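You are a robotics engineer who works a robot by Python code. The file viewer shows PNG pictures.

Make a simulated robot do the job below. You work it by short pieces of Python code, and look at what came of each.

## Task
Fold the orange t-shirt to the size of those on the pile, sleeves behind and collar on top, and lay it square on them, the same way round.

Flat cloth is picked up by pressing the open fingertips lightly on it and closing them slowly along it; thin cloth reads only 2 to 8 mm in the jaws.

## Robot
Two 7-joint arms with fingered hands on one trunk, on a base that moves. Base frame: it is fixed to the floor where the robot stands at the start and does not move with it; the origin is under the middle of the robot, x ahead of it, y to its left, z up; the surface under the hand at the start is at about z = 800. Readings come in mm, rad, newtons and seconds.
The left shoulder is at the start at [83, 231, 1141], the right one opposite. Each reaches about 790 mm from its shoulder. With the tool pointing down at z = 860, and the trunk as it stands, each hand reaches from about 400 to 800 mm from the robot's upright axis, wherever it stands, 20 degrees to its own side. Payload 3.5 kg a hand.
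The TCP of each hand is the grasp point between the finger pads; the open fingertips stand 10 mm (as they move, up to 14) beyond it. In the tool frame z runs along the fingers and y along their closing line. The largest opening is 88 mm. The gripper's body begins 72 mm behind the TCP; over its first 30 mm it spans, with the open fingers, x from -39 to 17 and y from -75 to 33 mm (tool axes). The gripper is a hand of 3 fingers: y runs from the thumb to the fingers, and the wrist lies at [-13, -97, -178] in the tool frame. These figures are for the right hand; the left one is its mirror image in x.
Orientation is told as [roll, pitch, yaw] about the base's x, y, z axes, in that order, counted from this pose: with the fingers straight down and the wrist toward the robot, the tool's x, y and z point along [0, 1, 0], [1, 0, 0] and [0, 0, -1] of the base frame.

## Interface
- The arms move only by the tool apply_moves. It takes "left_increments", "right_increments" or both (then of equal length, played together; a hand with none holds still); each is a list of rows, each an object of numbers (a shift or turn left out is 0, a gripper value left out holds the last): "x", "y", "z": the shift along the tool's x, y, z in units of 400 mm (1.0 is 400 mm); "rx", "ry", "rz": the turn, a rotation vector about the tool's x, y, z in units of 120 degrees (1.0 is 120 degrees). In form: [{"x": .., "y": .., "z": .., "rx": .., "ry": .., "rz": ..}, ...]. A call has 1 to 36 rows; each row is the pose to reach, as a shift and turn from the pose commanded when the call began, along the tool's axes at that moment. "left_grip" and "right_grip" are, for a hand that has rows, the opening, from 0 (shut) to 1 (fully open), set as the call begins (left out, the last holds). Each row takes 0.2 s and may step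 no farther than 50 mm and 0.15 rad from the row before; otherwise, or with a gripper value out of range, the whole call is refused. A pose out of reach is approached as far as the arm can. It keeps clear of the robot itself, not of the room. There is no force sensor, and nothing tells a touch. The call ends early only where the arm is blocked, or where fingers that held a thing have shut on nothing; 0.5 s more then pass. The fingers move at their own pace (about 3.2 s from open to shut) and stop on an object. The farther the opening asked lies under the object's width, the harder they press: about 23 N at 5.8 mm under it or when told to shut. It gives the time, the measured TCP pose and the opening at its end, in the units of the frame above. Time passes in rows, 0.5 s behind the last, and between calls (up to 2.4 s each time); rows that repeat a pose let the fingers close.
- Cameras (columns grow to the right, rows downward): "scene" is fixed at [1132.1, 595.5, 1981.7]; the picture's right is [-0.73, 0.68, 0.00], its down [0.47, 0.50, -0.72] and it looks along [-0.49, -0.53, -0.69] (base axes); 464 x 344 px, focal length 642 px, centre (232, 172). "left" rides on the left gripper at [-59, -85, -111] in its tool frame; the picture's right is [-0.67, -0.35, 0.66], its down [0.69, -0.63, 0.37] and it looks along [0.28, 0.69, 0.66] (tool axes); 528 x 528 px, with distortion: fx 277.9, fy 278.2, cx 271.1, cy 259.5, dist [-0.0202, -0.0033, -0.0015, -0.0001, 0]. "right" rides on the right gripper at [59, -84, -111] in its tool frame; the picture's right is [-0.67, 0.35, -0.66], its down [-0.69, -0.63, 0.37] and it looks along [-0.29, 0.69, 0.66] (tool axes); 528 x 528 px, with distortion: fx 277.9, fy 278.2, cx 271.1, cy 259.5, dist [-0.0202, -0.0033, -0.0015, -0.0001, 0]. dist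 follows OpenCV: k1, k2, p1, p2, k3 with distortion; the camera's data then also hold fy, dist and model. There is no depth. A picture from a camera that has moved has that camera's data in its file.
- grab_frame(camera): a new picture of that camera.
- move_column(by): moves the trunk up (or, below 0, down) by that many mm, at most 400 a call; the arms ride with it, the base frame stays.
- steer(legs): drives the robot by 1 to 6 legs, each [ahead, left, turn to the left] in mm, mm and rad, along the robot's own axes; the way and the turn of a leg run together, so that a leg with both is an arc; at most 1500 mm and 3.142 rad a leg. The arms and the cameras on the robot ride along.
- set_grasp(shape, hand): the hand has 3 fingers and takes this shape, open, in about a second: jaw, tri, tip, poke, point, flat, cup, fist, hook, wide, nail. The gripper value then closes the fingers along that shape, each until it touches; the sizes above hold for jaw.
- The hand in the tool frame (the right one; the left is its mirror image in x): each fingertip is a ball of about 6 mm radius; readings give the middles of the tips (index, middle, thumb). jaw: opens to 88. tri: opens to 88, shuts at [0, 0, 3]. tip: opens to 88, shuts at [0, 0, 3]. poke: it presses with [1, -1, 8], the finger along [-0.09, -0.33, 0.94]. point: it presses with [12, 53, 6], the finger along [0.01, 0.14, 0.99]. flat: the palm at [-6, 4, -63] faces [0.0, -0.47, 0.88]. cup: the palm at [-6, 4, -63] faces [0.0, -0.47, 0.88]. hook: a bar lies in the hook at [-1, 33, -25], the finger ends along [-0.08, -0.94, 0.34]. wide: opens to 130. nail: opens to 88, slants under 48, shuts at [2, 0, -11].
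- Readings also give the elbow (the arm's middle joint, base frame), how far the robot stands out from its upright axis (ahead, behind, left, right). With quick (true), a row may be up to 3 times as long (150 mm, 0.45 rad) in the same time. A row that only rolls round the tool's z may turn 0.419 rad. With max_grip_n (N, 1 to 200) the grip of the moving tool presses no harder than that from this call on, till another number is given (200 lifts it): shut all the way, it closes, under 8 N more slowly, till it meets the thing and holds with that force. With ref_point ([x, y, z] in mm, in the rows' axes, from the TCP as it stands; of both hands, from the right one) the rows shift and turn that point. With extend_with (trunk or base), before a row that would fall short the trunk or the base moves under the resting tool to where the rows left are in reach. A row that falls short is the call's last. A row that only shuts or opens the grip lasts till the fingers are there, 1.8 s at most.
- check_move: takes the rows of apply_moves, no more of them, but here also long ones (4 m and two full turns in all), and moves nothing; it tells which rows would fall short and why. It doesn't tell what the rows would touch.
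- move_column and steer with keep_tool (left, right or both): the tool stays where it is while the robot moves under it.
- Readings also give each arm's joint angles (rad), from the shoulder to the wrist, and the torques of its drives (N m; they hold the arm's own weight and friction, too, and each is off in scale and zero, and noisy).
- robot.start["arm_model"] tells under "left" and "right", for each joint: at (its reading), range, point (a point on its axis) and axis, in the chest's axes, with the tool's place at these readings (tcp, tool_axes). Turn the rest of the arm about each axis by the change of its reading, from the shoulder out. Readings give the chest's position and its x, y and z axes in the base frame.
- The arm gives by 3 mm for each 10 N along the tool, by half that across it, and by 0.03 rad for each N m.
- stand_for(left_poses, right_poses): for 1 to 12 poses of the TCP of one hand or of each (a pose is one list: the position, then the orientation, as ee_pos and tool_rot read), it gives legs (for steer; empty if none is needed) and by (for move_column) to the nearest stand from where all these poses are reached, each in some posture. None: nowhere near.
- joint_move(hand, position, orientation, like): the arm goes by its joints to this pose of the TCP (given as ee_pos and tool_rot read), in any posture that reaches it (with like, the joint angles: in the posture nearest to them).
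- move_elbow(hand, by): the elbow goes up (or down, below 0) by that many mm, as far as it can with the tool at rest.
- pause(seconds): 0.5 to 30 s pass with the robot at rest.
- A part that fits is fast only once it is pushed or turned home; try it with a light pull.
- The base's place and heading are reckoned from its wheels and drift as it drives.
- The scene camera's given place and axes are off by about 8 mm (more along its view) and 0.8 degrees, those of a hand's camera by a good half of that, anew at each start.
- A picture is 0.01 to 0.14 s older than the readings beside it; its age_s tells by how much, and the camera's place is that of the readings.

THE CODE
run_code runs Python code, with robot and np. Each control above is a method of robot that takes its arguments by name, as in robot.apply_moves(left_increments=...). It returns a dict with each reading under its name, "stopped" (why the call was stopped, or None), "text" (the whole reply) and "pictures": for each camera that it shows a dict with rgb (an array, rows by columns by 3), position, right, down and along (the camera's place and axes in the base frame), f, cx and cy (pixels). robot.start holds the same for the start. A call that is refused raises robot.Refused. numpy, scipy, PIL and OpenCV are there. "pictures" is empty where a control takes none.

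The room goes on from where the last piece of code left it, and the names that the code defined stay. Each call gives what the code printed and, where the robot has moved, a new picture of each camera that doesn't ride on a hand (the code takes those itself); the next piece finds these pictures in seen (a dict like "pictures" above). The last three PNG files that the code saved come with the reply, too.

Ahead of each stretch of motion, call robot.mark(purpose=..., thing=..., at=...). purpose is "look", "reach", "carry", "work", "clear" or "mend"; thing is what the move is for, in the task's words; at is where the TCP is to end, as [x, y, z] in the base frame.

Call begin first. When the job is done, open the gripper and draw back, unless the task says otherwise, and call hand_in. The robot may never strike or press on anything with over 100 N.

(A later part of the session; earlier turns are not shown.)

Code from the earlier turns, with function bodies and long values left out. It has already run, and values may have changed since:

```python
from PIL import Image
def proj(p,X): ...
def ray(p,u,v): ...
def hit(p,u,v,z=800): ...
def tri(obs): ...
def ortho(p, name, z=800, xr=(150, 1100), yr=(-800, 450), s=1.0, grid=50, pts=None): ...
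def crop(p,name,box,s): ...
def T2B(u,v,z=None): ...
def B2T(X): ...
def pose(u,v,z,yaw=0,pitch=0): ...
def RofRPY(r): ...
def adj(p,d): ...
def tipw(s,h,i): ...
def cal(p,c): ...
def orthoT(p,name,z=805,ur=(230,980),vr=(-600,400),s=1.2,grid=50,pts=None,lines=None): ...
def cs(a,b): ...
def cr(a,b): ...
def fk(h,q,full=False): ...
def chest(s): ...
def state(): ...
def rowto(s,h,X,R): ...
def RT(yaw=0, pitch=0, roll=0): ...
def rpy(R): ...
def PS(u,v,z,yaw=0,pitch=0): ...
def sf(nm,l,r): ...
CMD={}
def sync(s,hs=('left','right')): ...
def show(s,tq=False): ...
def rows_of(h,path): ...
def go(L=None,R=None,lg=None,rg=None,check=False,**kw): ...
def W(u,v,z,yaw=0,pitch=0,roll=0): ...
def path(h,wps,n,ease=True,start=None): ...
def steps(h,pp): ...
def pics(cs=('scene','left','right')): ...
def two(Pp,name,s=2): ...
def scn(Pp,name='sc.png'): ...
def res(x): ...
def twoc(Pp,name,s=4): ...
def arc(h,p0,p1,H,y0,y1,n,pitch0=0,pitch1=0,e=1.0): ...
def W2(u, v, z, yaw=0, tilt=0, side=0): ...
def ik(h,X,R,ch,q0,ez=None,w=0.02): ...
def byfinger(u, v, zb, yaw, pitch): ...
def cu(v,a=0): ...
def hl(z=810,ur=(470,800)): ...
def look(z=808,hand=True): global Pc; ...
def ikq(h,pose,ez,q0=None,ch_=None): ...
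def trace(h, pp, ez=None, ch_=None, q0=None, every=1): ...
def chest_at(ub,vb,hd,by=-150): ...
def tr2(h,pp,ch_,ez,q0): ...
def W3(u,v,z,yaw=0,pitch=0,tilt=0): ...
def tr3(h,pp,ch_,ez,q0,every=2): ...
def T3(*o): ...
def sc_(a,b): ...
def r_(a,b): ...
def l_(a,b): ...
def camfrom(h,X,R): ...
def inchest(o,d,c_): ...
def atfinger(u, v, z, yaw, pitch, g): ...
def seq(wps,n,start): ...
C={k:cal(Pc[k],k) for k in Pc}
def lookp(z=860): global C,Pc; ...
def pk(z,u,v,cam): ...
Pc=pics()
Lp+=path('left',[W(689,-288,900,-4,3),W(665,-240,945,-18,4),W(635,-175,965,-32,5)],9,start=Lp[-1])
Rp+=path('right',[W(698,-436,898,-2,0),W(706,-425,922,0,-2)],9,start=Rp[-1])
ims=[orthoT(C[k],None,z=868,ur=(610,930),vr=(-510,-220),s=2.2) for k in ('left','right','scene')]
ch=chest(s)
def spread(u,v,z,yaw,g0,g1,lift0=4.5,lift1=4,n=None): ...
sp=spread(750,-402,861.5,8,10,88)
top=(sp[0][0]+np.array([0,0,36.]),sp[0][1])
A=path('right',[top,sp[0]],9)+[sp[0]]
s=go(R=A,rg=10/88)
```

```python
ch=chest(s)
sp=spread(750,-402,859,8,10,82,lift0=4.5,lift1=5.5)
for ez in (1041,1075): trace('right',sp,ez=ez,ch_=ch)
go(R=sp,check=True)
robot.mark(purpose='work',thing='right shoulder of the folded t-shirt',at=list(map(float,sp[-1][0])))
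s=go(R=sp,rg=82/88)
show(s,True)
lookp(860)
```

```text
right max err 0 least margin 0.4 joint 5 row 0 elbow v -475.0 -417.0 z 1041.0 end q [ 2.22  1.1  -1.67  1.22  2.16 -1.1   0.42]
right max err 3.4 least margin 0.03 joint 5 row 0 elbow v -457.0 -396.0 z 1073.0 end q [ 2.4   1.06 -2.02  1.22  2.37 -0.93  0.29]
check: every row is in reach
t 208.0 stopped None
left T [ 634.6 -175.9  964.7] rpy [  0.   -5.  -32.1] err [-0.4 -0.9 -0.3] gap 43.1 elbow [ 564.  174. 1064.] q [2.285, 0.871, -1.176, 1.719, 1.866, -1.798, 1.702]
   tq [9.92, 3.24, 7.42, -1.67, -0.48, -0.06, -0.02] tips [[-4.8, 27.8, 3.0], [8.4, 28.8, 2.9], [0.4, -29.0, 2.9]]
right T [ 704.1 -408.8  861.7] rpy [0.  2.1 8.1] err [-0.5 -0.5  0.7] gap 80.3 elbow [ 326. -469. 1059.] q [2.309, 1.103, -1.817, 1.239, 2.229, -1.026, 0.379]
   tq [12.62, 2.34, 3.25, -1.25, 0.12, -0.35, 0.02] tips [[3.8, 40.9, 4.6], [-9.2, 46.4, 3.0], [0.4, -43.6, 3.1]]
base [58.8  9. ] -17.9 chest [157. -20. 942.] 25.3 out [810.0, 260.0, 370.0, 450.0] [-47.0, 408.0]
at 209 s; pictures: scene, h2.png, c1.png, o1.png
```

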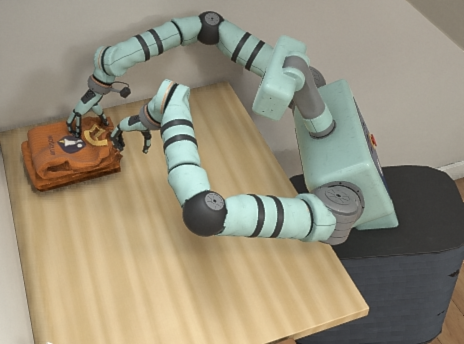

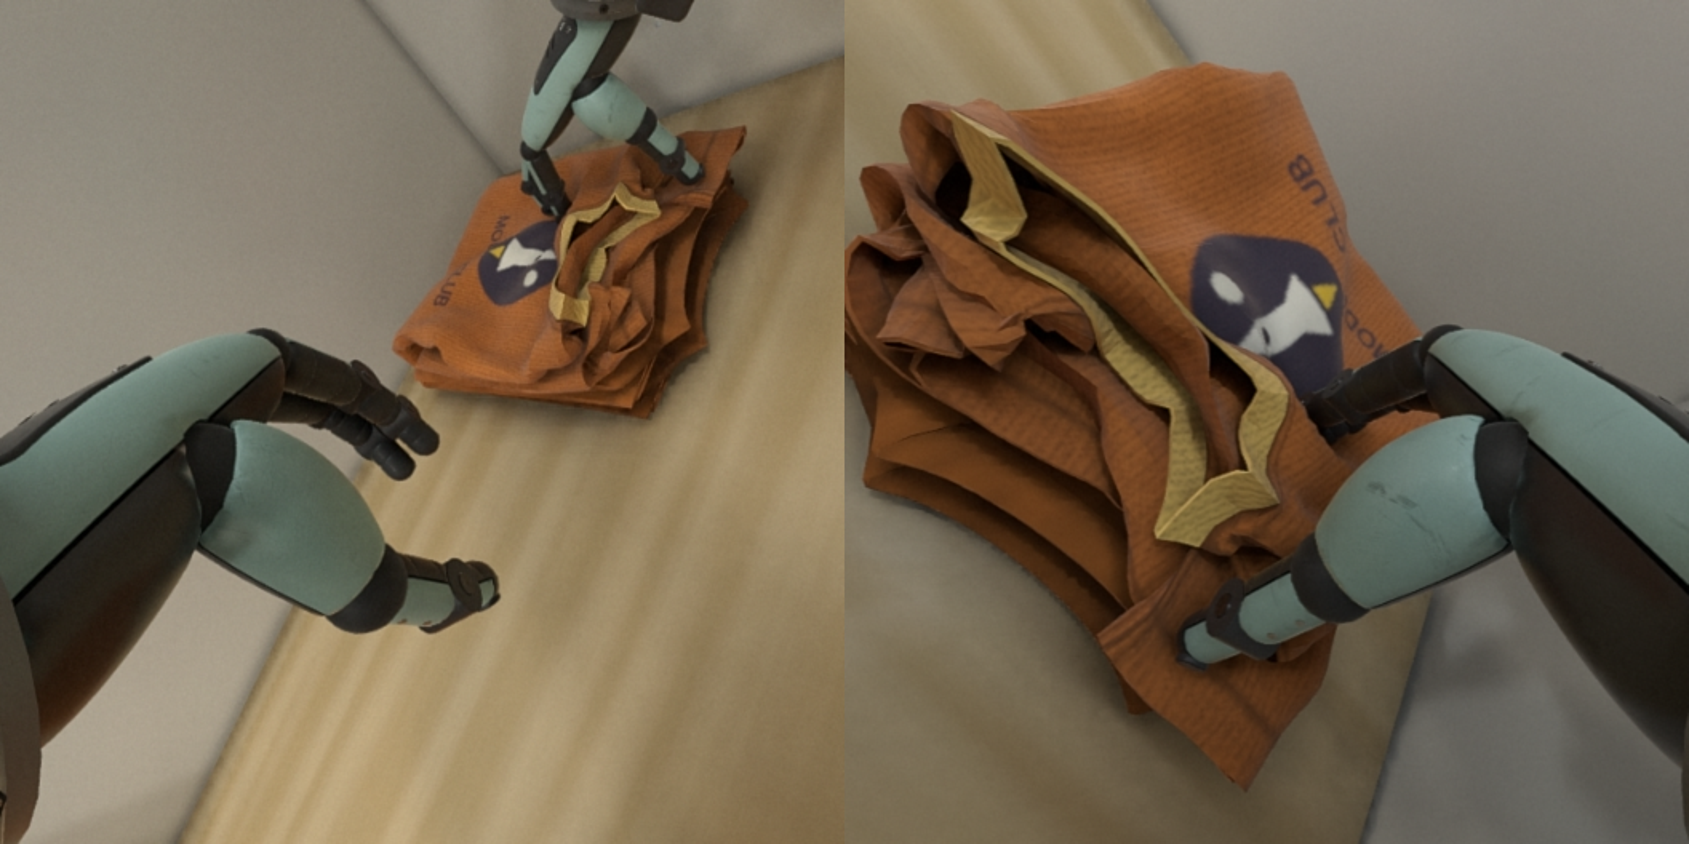

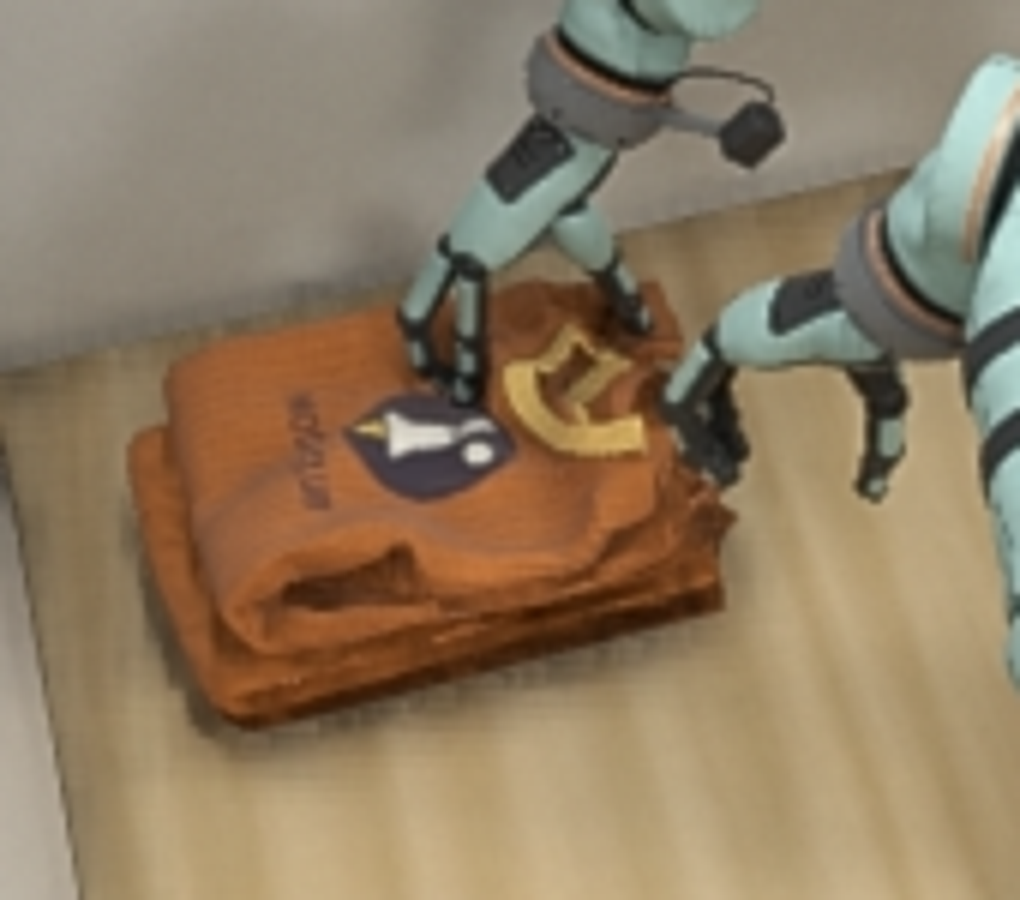

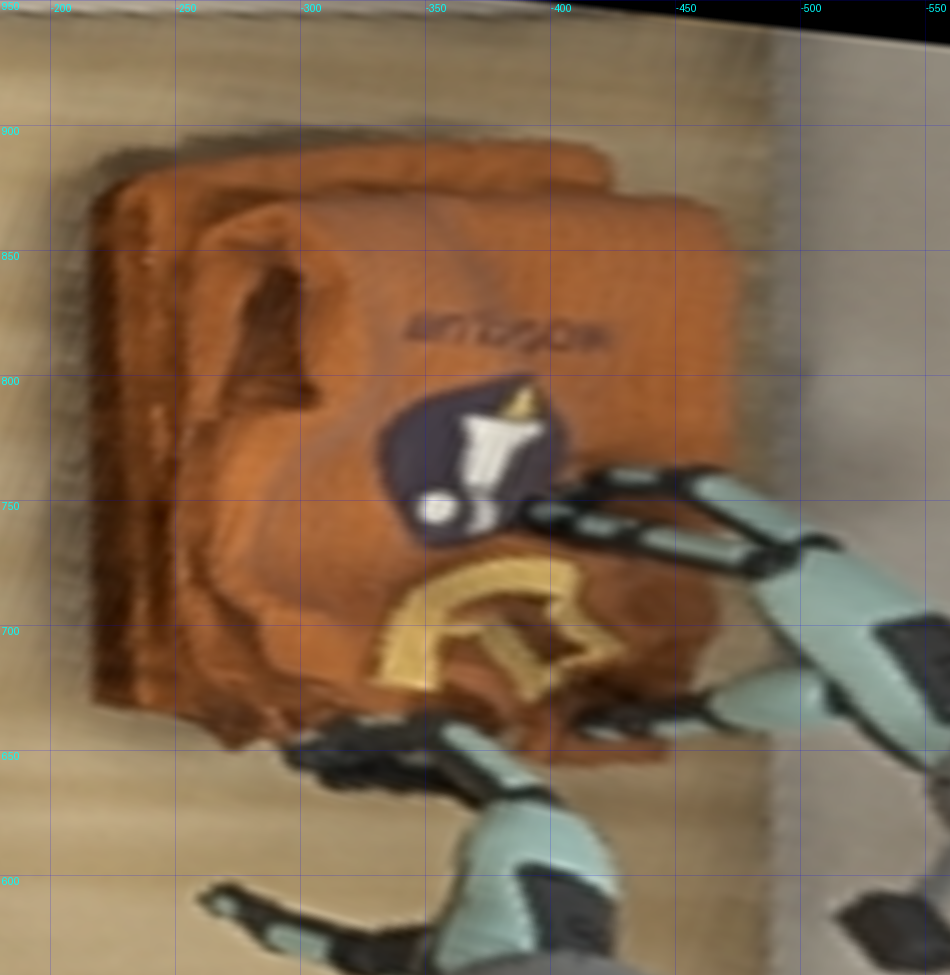

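```python
ch=chest(s)
sp=spread(748,-306,859.5,-2,14,86,lift0=4.5,lift1=5.5)
up=(CMD['right'][0]+np.array([0,0,45.]),CMD['right'][1])
A1=path('right',[up],4)
Lw=path('left',[W(600,-95,1000,-35,8)],4)
print(steps('right',A1),steps('left',Lw))
top=(sp[0][0]+np.array([0,0,48.]),sp[0][1])
A2=path('right',[W(728,-355,915,2,-5),top,sp[0]],14,start=up)+[sp[0]]
for ez in (1059,): trace('right',A1+A2+sp,ez=ez,ch_=ch);trace('left',Lw,ch_=ch)
robot.mark(purpose='reach',thing='left shoulder of the folded t-shirt',at=list(map(float,sp[0][0])))
s=go(Lw,A1)
go(R=A2+sp,check=True)
s=go(R=A2,rg=14/88)
show(s,True)
lookp(860)
```

```text
(np.float64(13.4), 0.0) (np.float64(27.9), 0.022)
right max err 0 least margin 0.61 joint 5 row 0 elbow v -467.0 -399.0 z 1059.0 end q [ 2.31  0.99 -1.69  1.44  1.9  -1.17  1.05]
left max err 0 least margin 0.51 joint 4 row 3 elbow v 189.0 250.0 z 1064.0 end q [ 2.25  1.12 -1.01  2.    2.   -1.89  1.73]
check: every row is in reach
t 213.9 stopped None
left T [600.1 -95.5 999.4] rpy [  0.   -8.1 -34.8] err [ 0.1 -0.5 -0.6] gap 43.1 elbow [ 546.  257. 1079.] q [2.325, 1.15, -1.096, 2.009, 2.004, -1.819, 1.714]
   tq [8.09, 1.47, 6.51, -2.58, -0.37, -0.09, -0.01] tips [[-4.8, 27.8, 3.0], [8.4, 28.8, 2.9], [0.4, -29.0, 2.9]]
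right T [ 735.9 -305.7  861.3] rpy [-0.1  6.7 -1.9] err [-0.6 -0.1  0.4] gap 13.9 elbow [ 379. -392. 1077.] q [2.424, 0.796, -1.941, 1.121, 2.244, -1.108, 0.785]
   tq [14.06, 2.51, 3.67, -2.39, 0.12, 0.17, 0.01] tips [[5.0, 12.5, 2.8], [-9.8, 12.5, 2.7], [-0.4, -14.3, 3.2]]
base [58.8  9. ] -17.9 chest [157. -20. 942.] 25.4 out [790.0, 260.0, 450.0, 360.0] [-47.0, 408.0]
at 214 s; pictures: scene, h2.png, c1.png, o1.png
```

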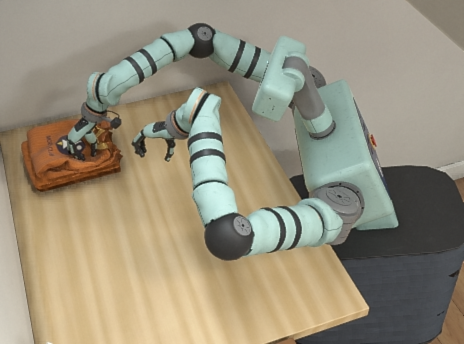

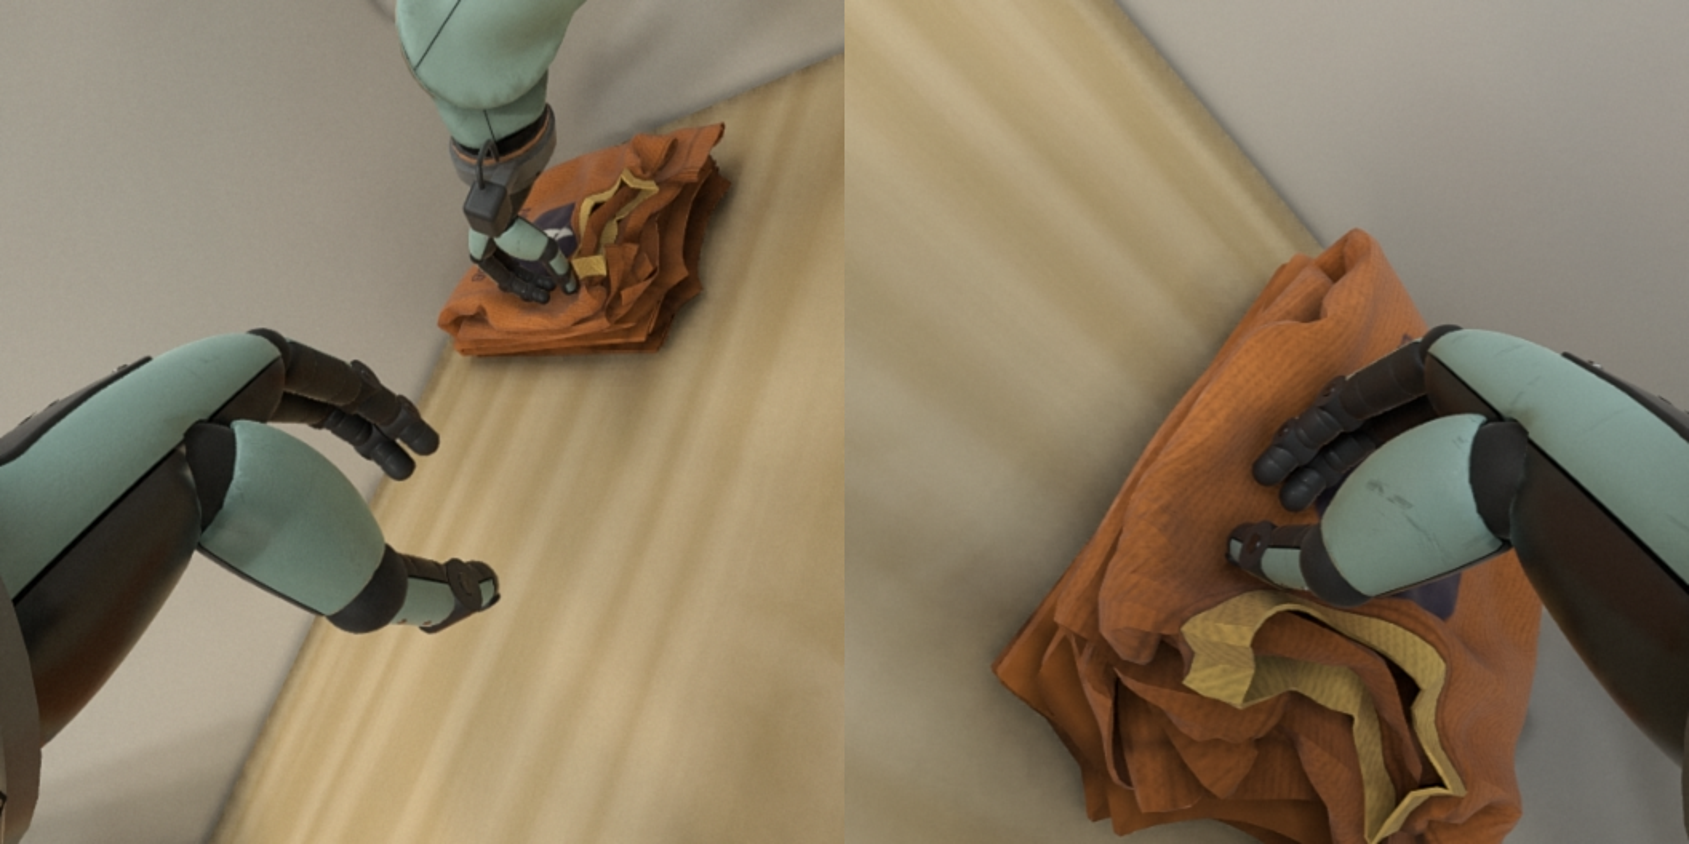

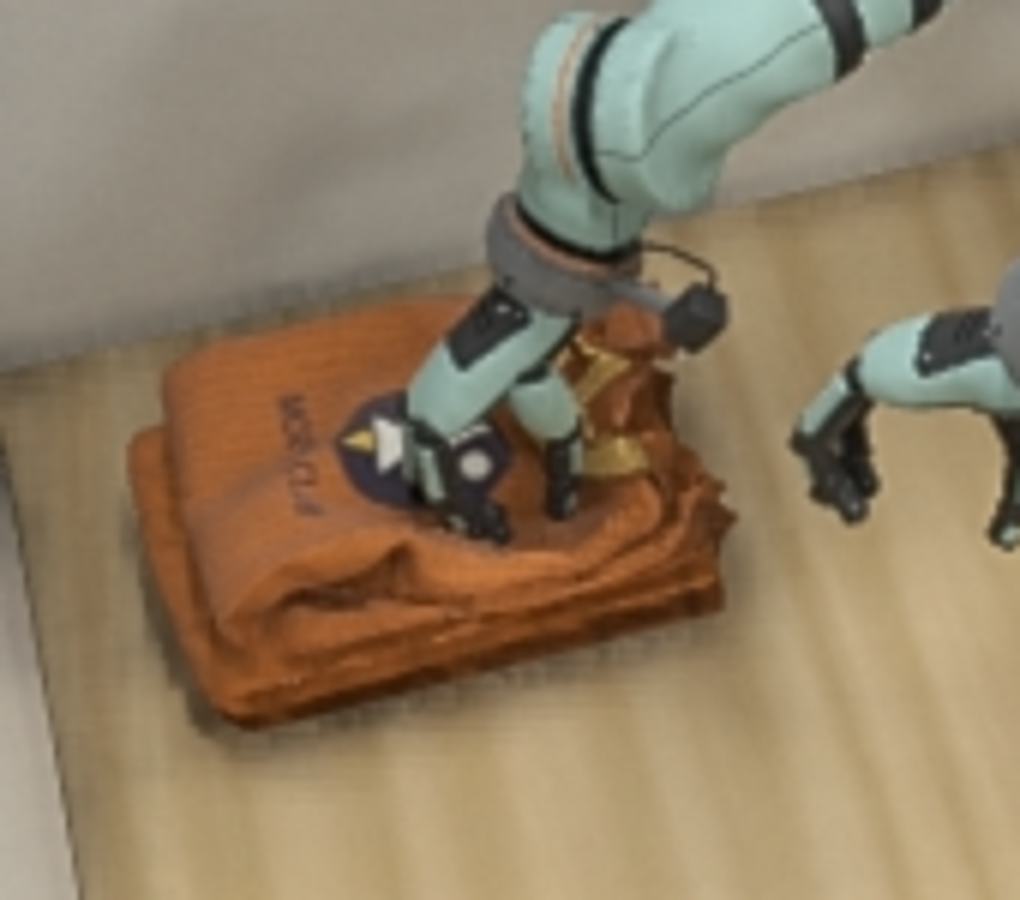

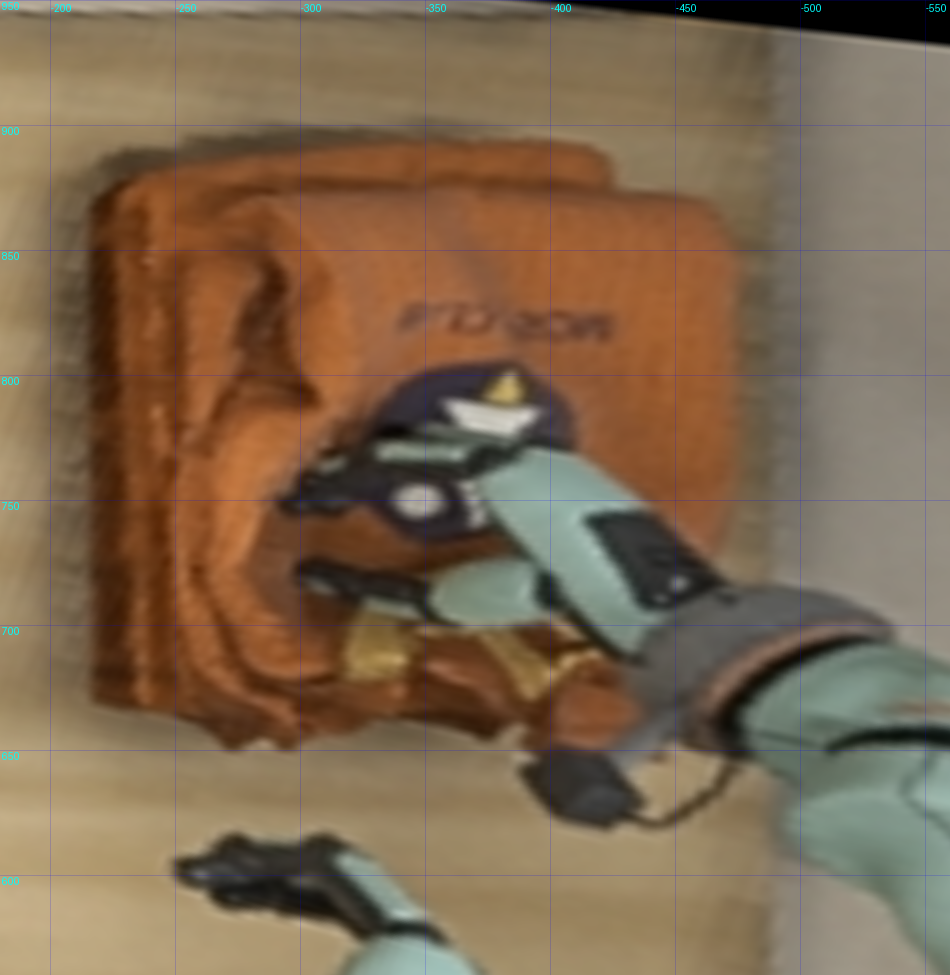

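```python
ch=chest(s)
sp=spread(748,-306,858.5,-3,14,86,lift0=4.5,lift1=5.5)
d=T2B(1,0,0)-T2B(0,0,0)
sp=[sp[0]]+[(p[0]+d*3*k/len(sp),p[1]) for k,p in enumerate(sp)]
trace('right',sp,ch_=ch)
go(R=sp,check=True)
robot.mark(purpose='work',thing='left shoulder of the folded t-shirt',at=list(map(float,sp[-1][0])))
s=go(R=sp,rg=86/88)
show(s,True)
lookp(860)
```

```text
right max err 0 least margin 0.54 joint 1 row 0 elbow v -433.0 -389.0 z 1077.0 end q [ 2.4   0.96 -1.84  1.43  1.95 -1.07  1.04]
check: every row is in reach
t 217.6 stopped None
left T [599.8 -95.3 999.7] rpy [  0.   -8.1 -34.8] err [-0.2 -0.3 -0.3] gap 43.1 elbow [ 546.  257. 1080.] q [2.318, 1.15, -1.096, 2.011, 1.998, -1.813, 1.714]
   tq [7.76, 1.51, 6.12, -2.32, -0.48, -0.08, -0.02] tips [[-4.8, 27.8, 3.0], [8.4, 28.8, 2.9], [0.4, -29.0, 2.9]]
right T [ 701.8 -303.5  860.9] rpy [-0.1  2.4 -2.8] err [-1.2  0.   0.4] gap 78.9 elbow [ 346. -417. 1105.] q [2.52, 0.925, -2.037, 1.435, 2.046, -0.944, 0.977]
   tq [12.82, 1.99, 3.78, -2.3, 0.13, 0.05, -0.03] tips [[5.2, 44.7, 3.1], [-9.0, 46.6, 2.7], [-0.2, -45.8, 3.1]]
base [58.8  9. ] -17.9 chest [156. -19. 943.] 25.2 out [780.0, 260.0, 450.0, 400.0] [-47.0, 408.0]
at 218 s; pictures: scene, h2.png, c1.png, o1.png
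```

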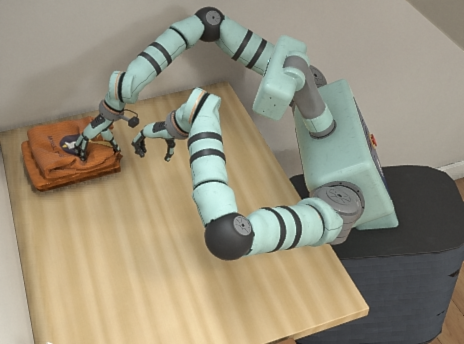

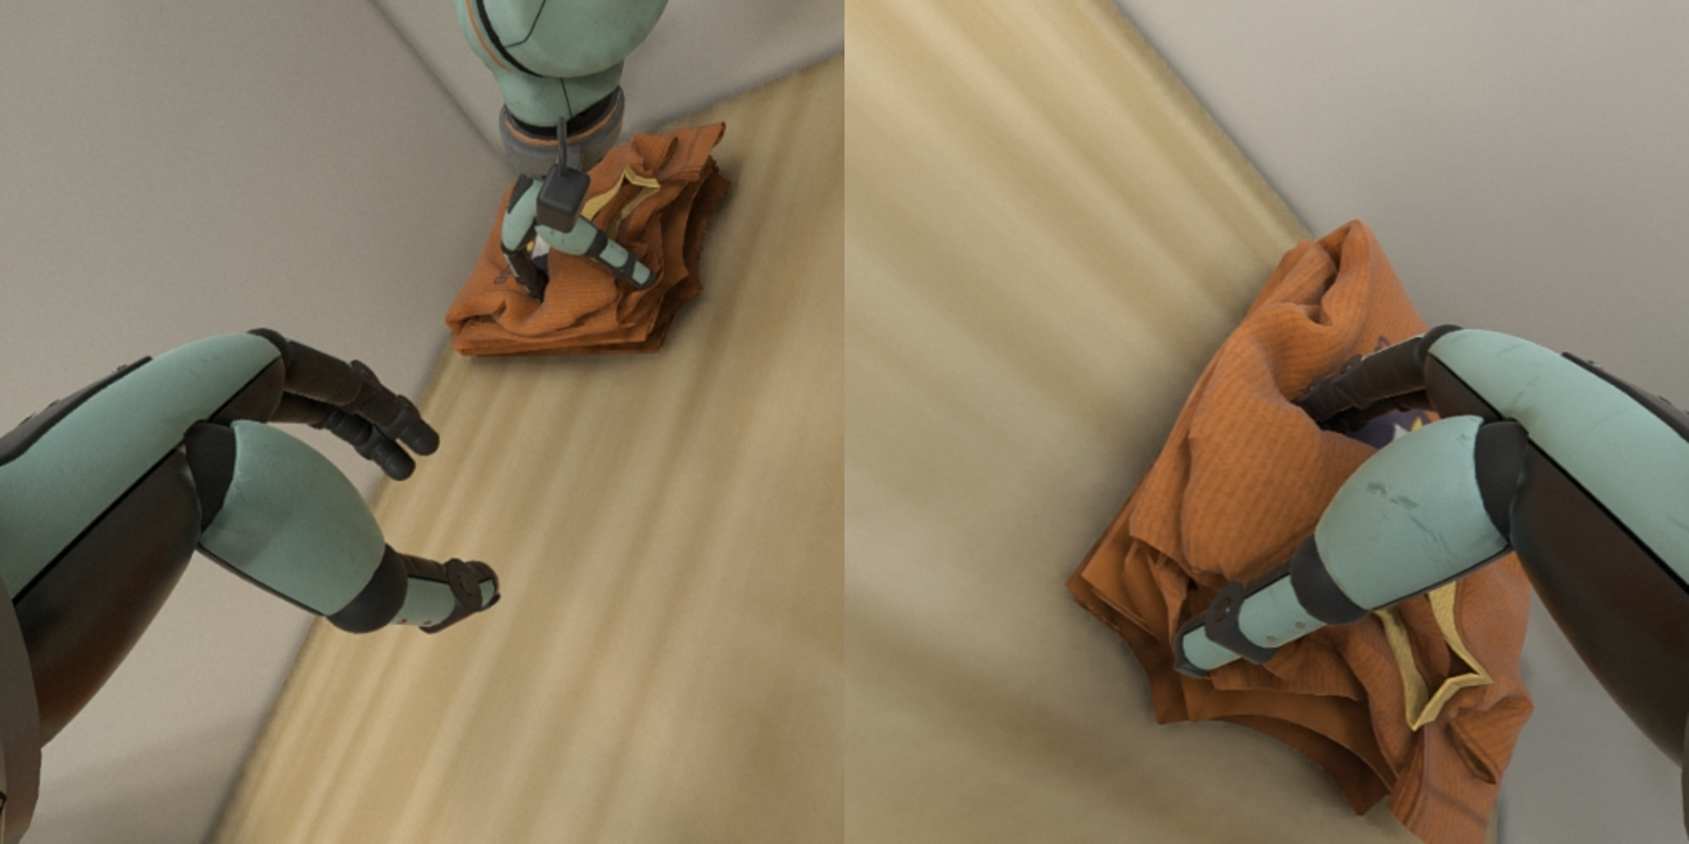

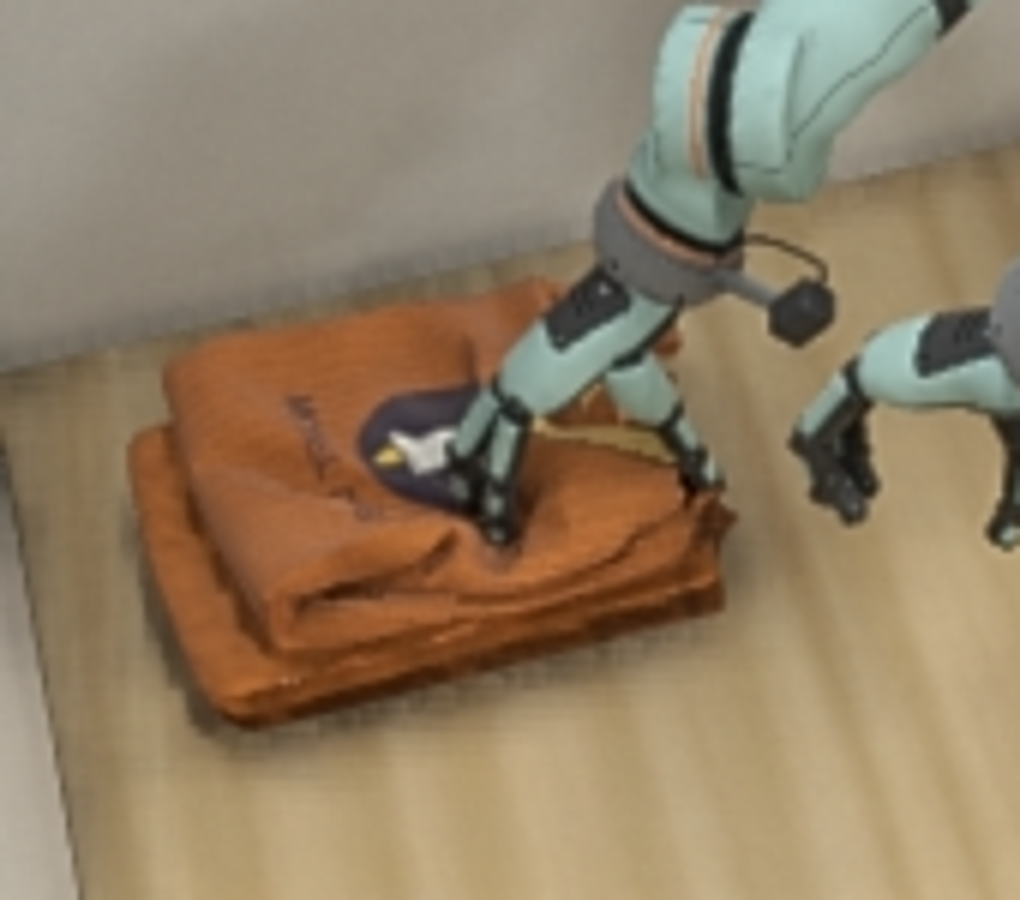

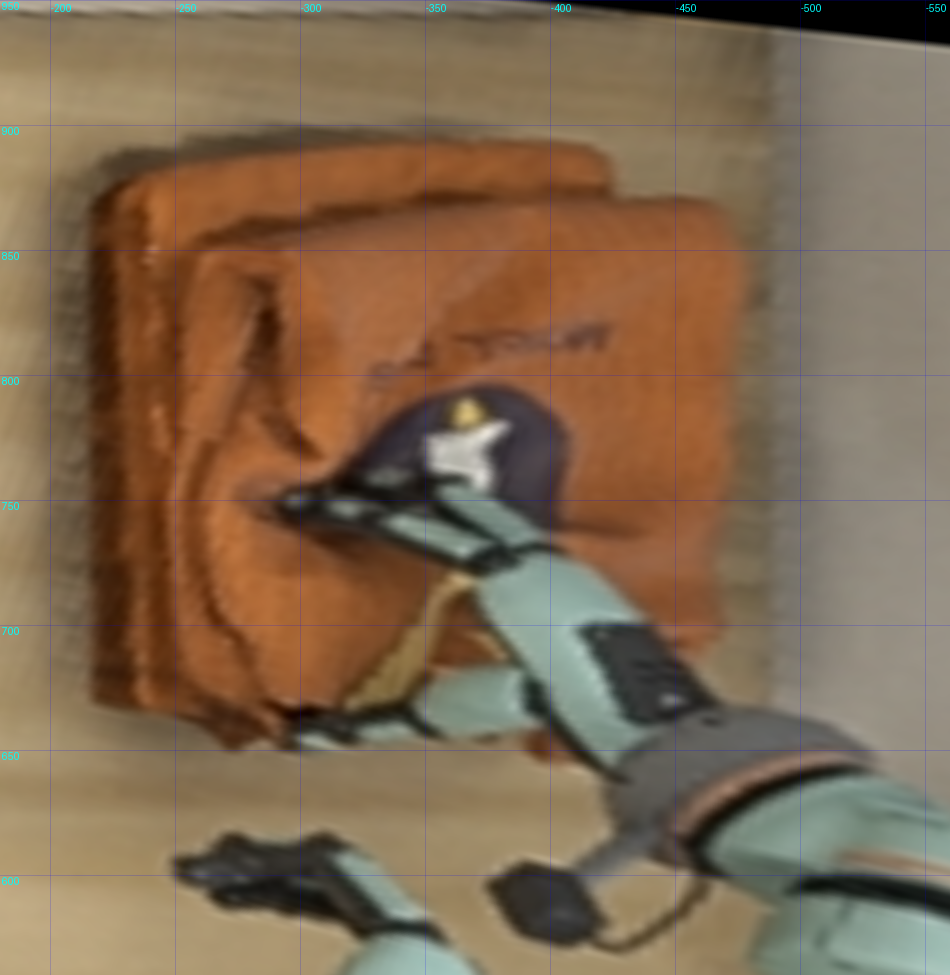

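```python
ch=chest(s)
p1=atfinger(750,-306,858,-3,-9,86);p2=atfinger(773,-304,858,-3,-9,86);p3=atfinger(776,-306,872,-3,-8,86)
p4=W(722,-345,935,-2,-2)
Rp=path('right',[p1],2,ease=False)+path('right',[p2],5,start=p1)+path('right',[p3,p4],7,start=p2)
print(steps('right',Rp));trace('right',Rp,ez=1090,ch_=ch)
go(R=Rp,check=True)
robot.mark(purpose='work',thing='top layer of the folded t-shirt',at=list(map(float,p2[0])))
s=go(R=Rp)
show(s,True)
lookp(860)
```

```text
(np.float64(14.7), 0.058)
right max err 0 least margin 0.49 joint 1 row 6 elbow v -424.0 -381.0 z 1090.0 end q [ 2.44  0.95 -1.78  1.15  2.19 -1.23  0.77]
check: every row is in reach
t 221.7 stopped None
left T [600.1 -95.7 999.5] rpy [  0.   -8.1 -34.8] err [ 0.1 -0.7 -0.5] gap 43.1 elbow [ 546.  257. 1080.] q [2.323, 1.15, -1.096, 2.009, 2.004, -1.817, 1.714]
   tq [7.99, 1.77, 6.4, -2.56, -0.41, -0.05, -0.02] tips [[-4.8, 27.8, 3.0], [8.4, 28.8, 2.9], [0.4, -29.0, 2.9]]
right T [ 721.6 -346.6  934.3] rpy [-0.1  2.4 -2.2] err [-0.4 -1.6 -0.7] gap 86.3 elbow [ 345. -415. 1106.] q [2.525, 0.929, -1.93, 1.15, 2.285, -1.164, 0.723]
   tq [14.5, 2.41, 4.2, -3.02, -0.02, 0.31, 0.02] tips [[4.8, 49.2, 1.4], [-9.4, 48.7, 3.2], [0.3, -48.8, 2.0]]
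base [58.8  9. ] -17.9 chest [157. -20. 942.] 25.3 out [810.0, 260.0, 450.0, 400.0] [-47.0, 408.0]
at 222 s; pictures: scene, h2.png, c1.png, o1.png
```

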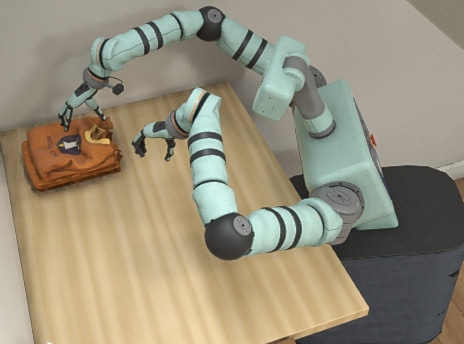

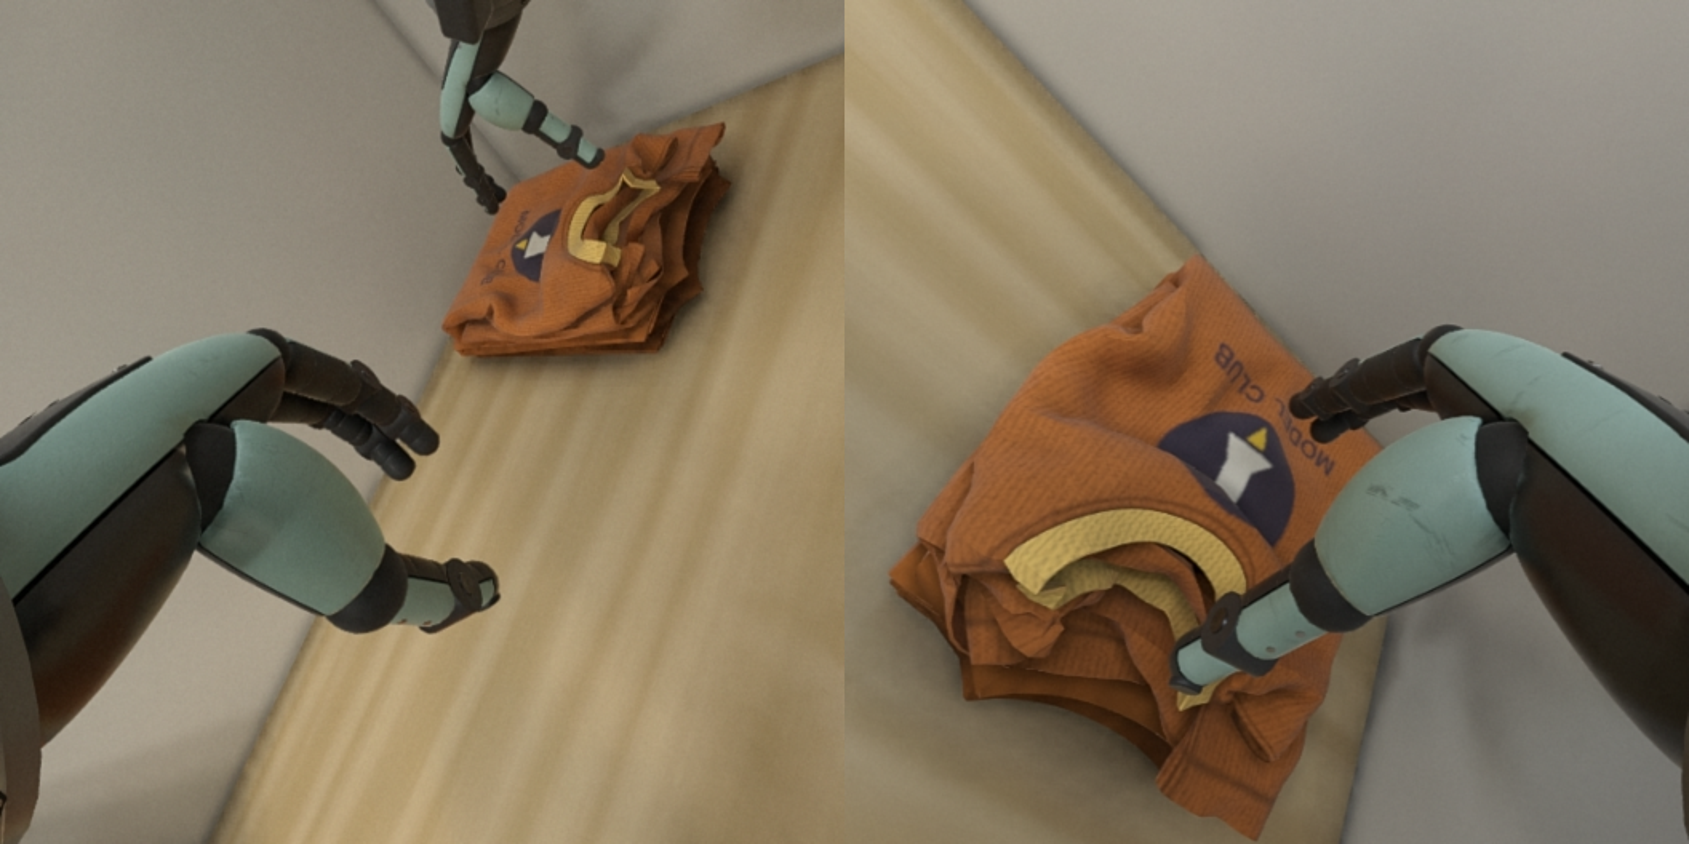

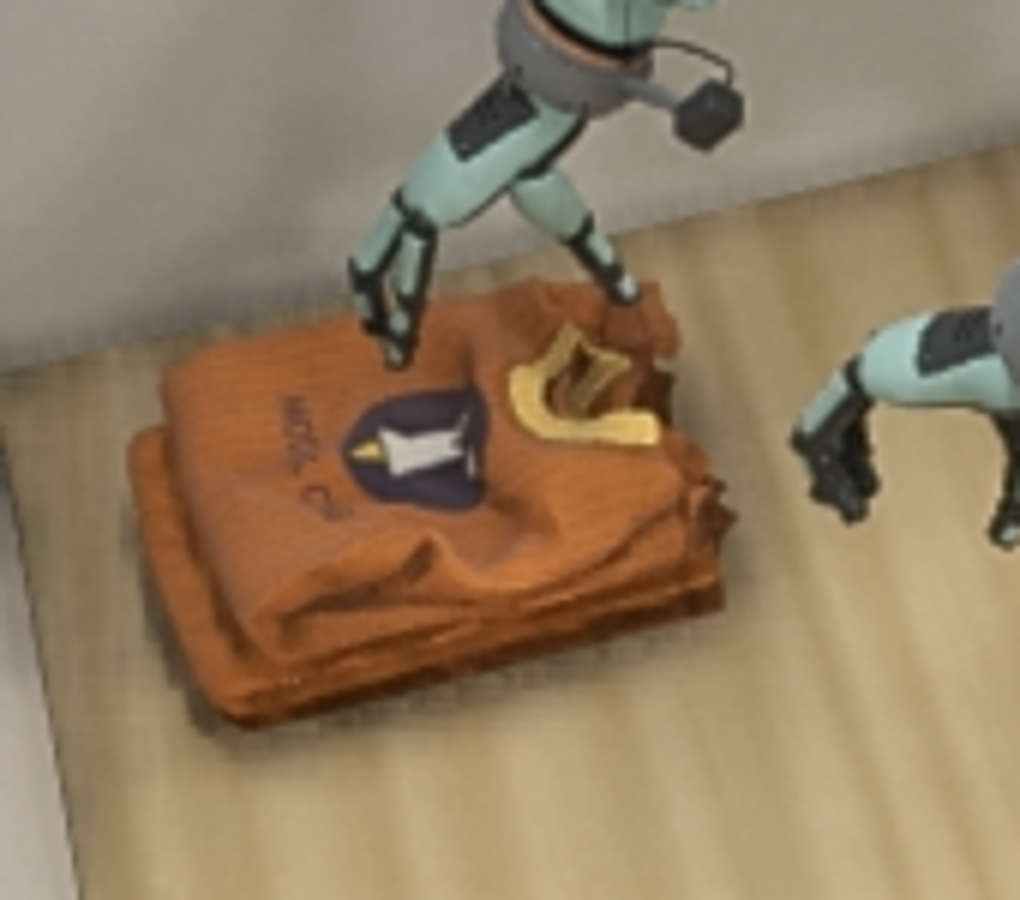

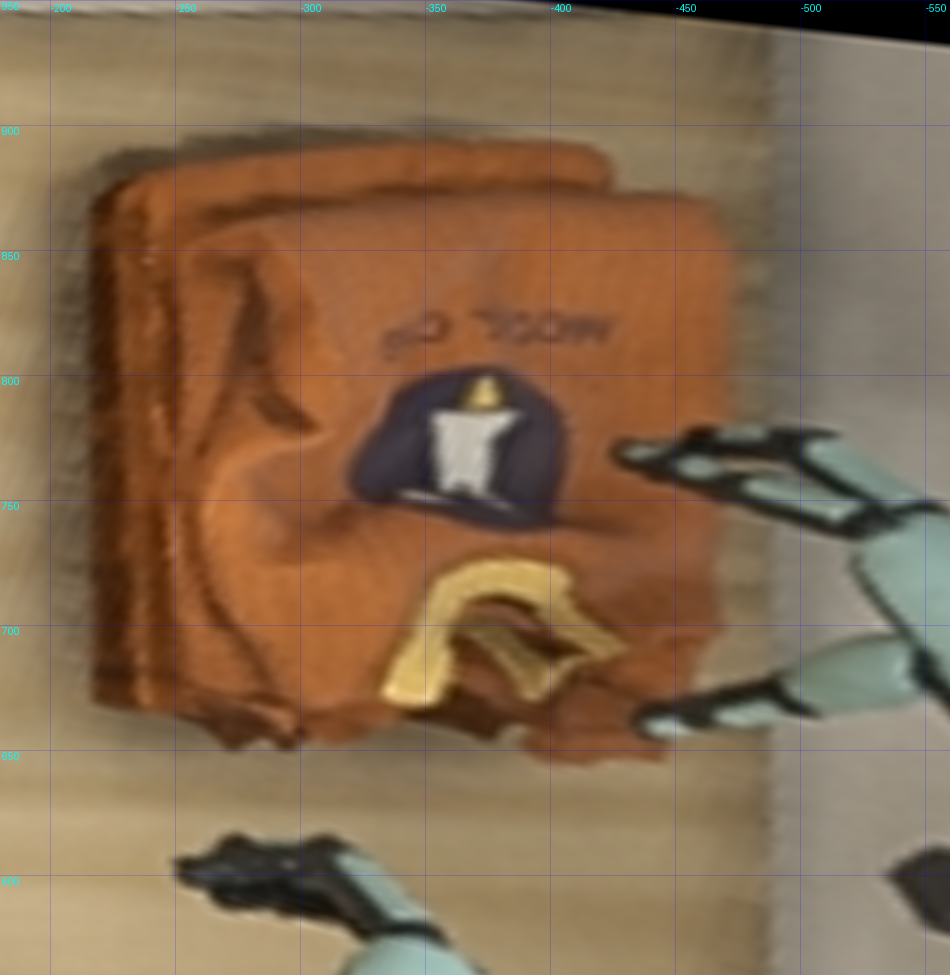

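```python
crop(Pc['left'],'c1.png',(260,60,470,240),6);crop(Pc['right'],'c2.png',(10,140,350,528),3)
ims=[orthoT(C[k],None,z=868,ur=(610,930),vr=(-510,-220),s=2.2) for k in ('left','right','scene')]
Image.fromarray(np.hstack([np.array(a) for a in ims])).save('o1.png')
```

```text
at 222 s; pictures: c1.png, c2.png, o1.png
```

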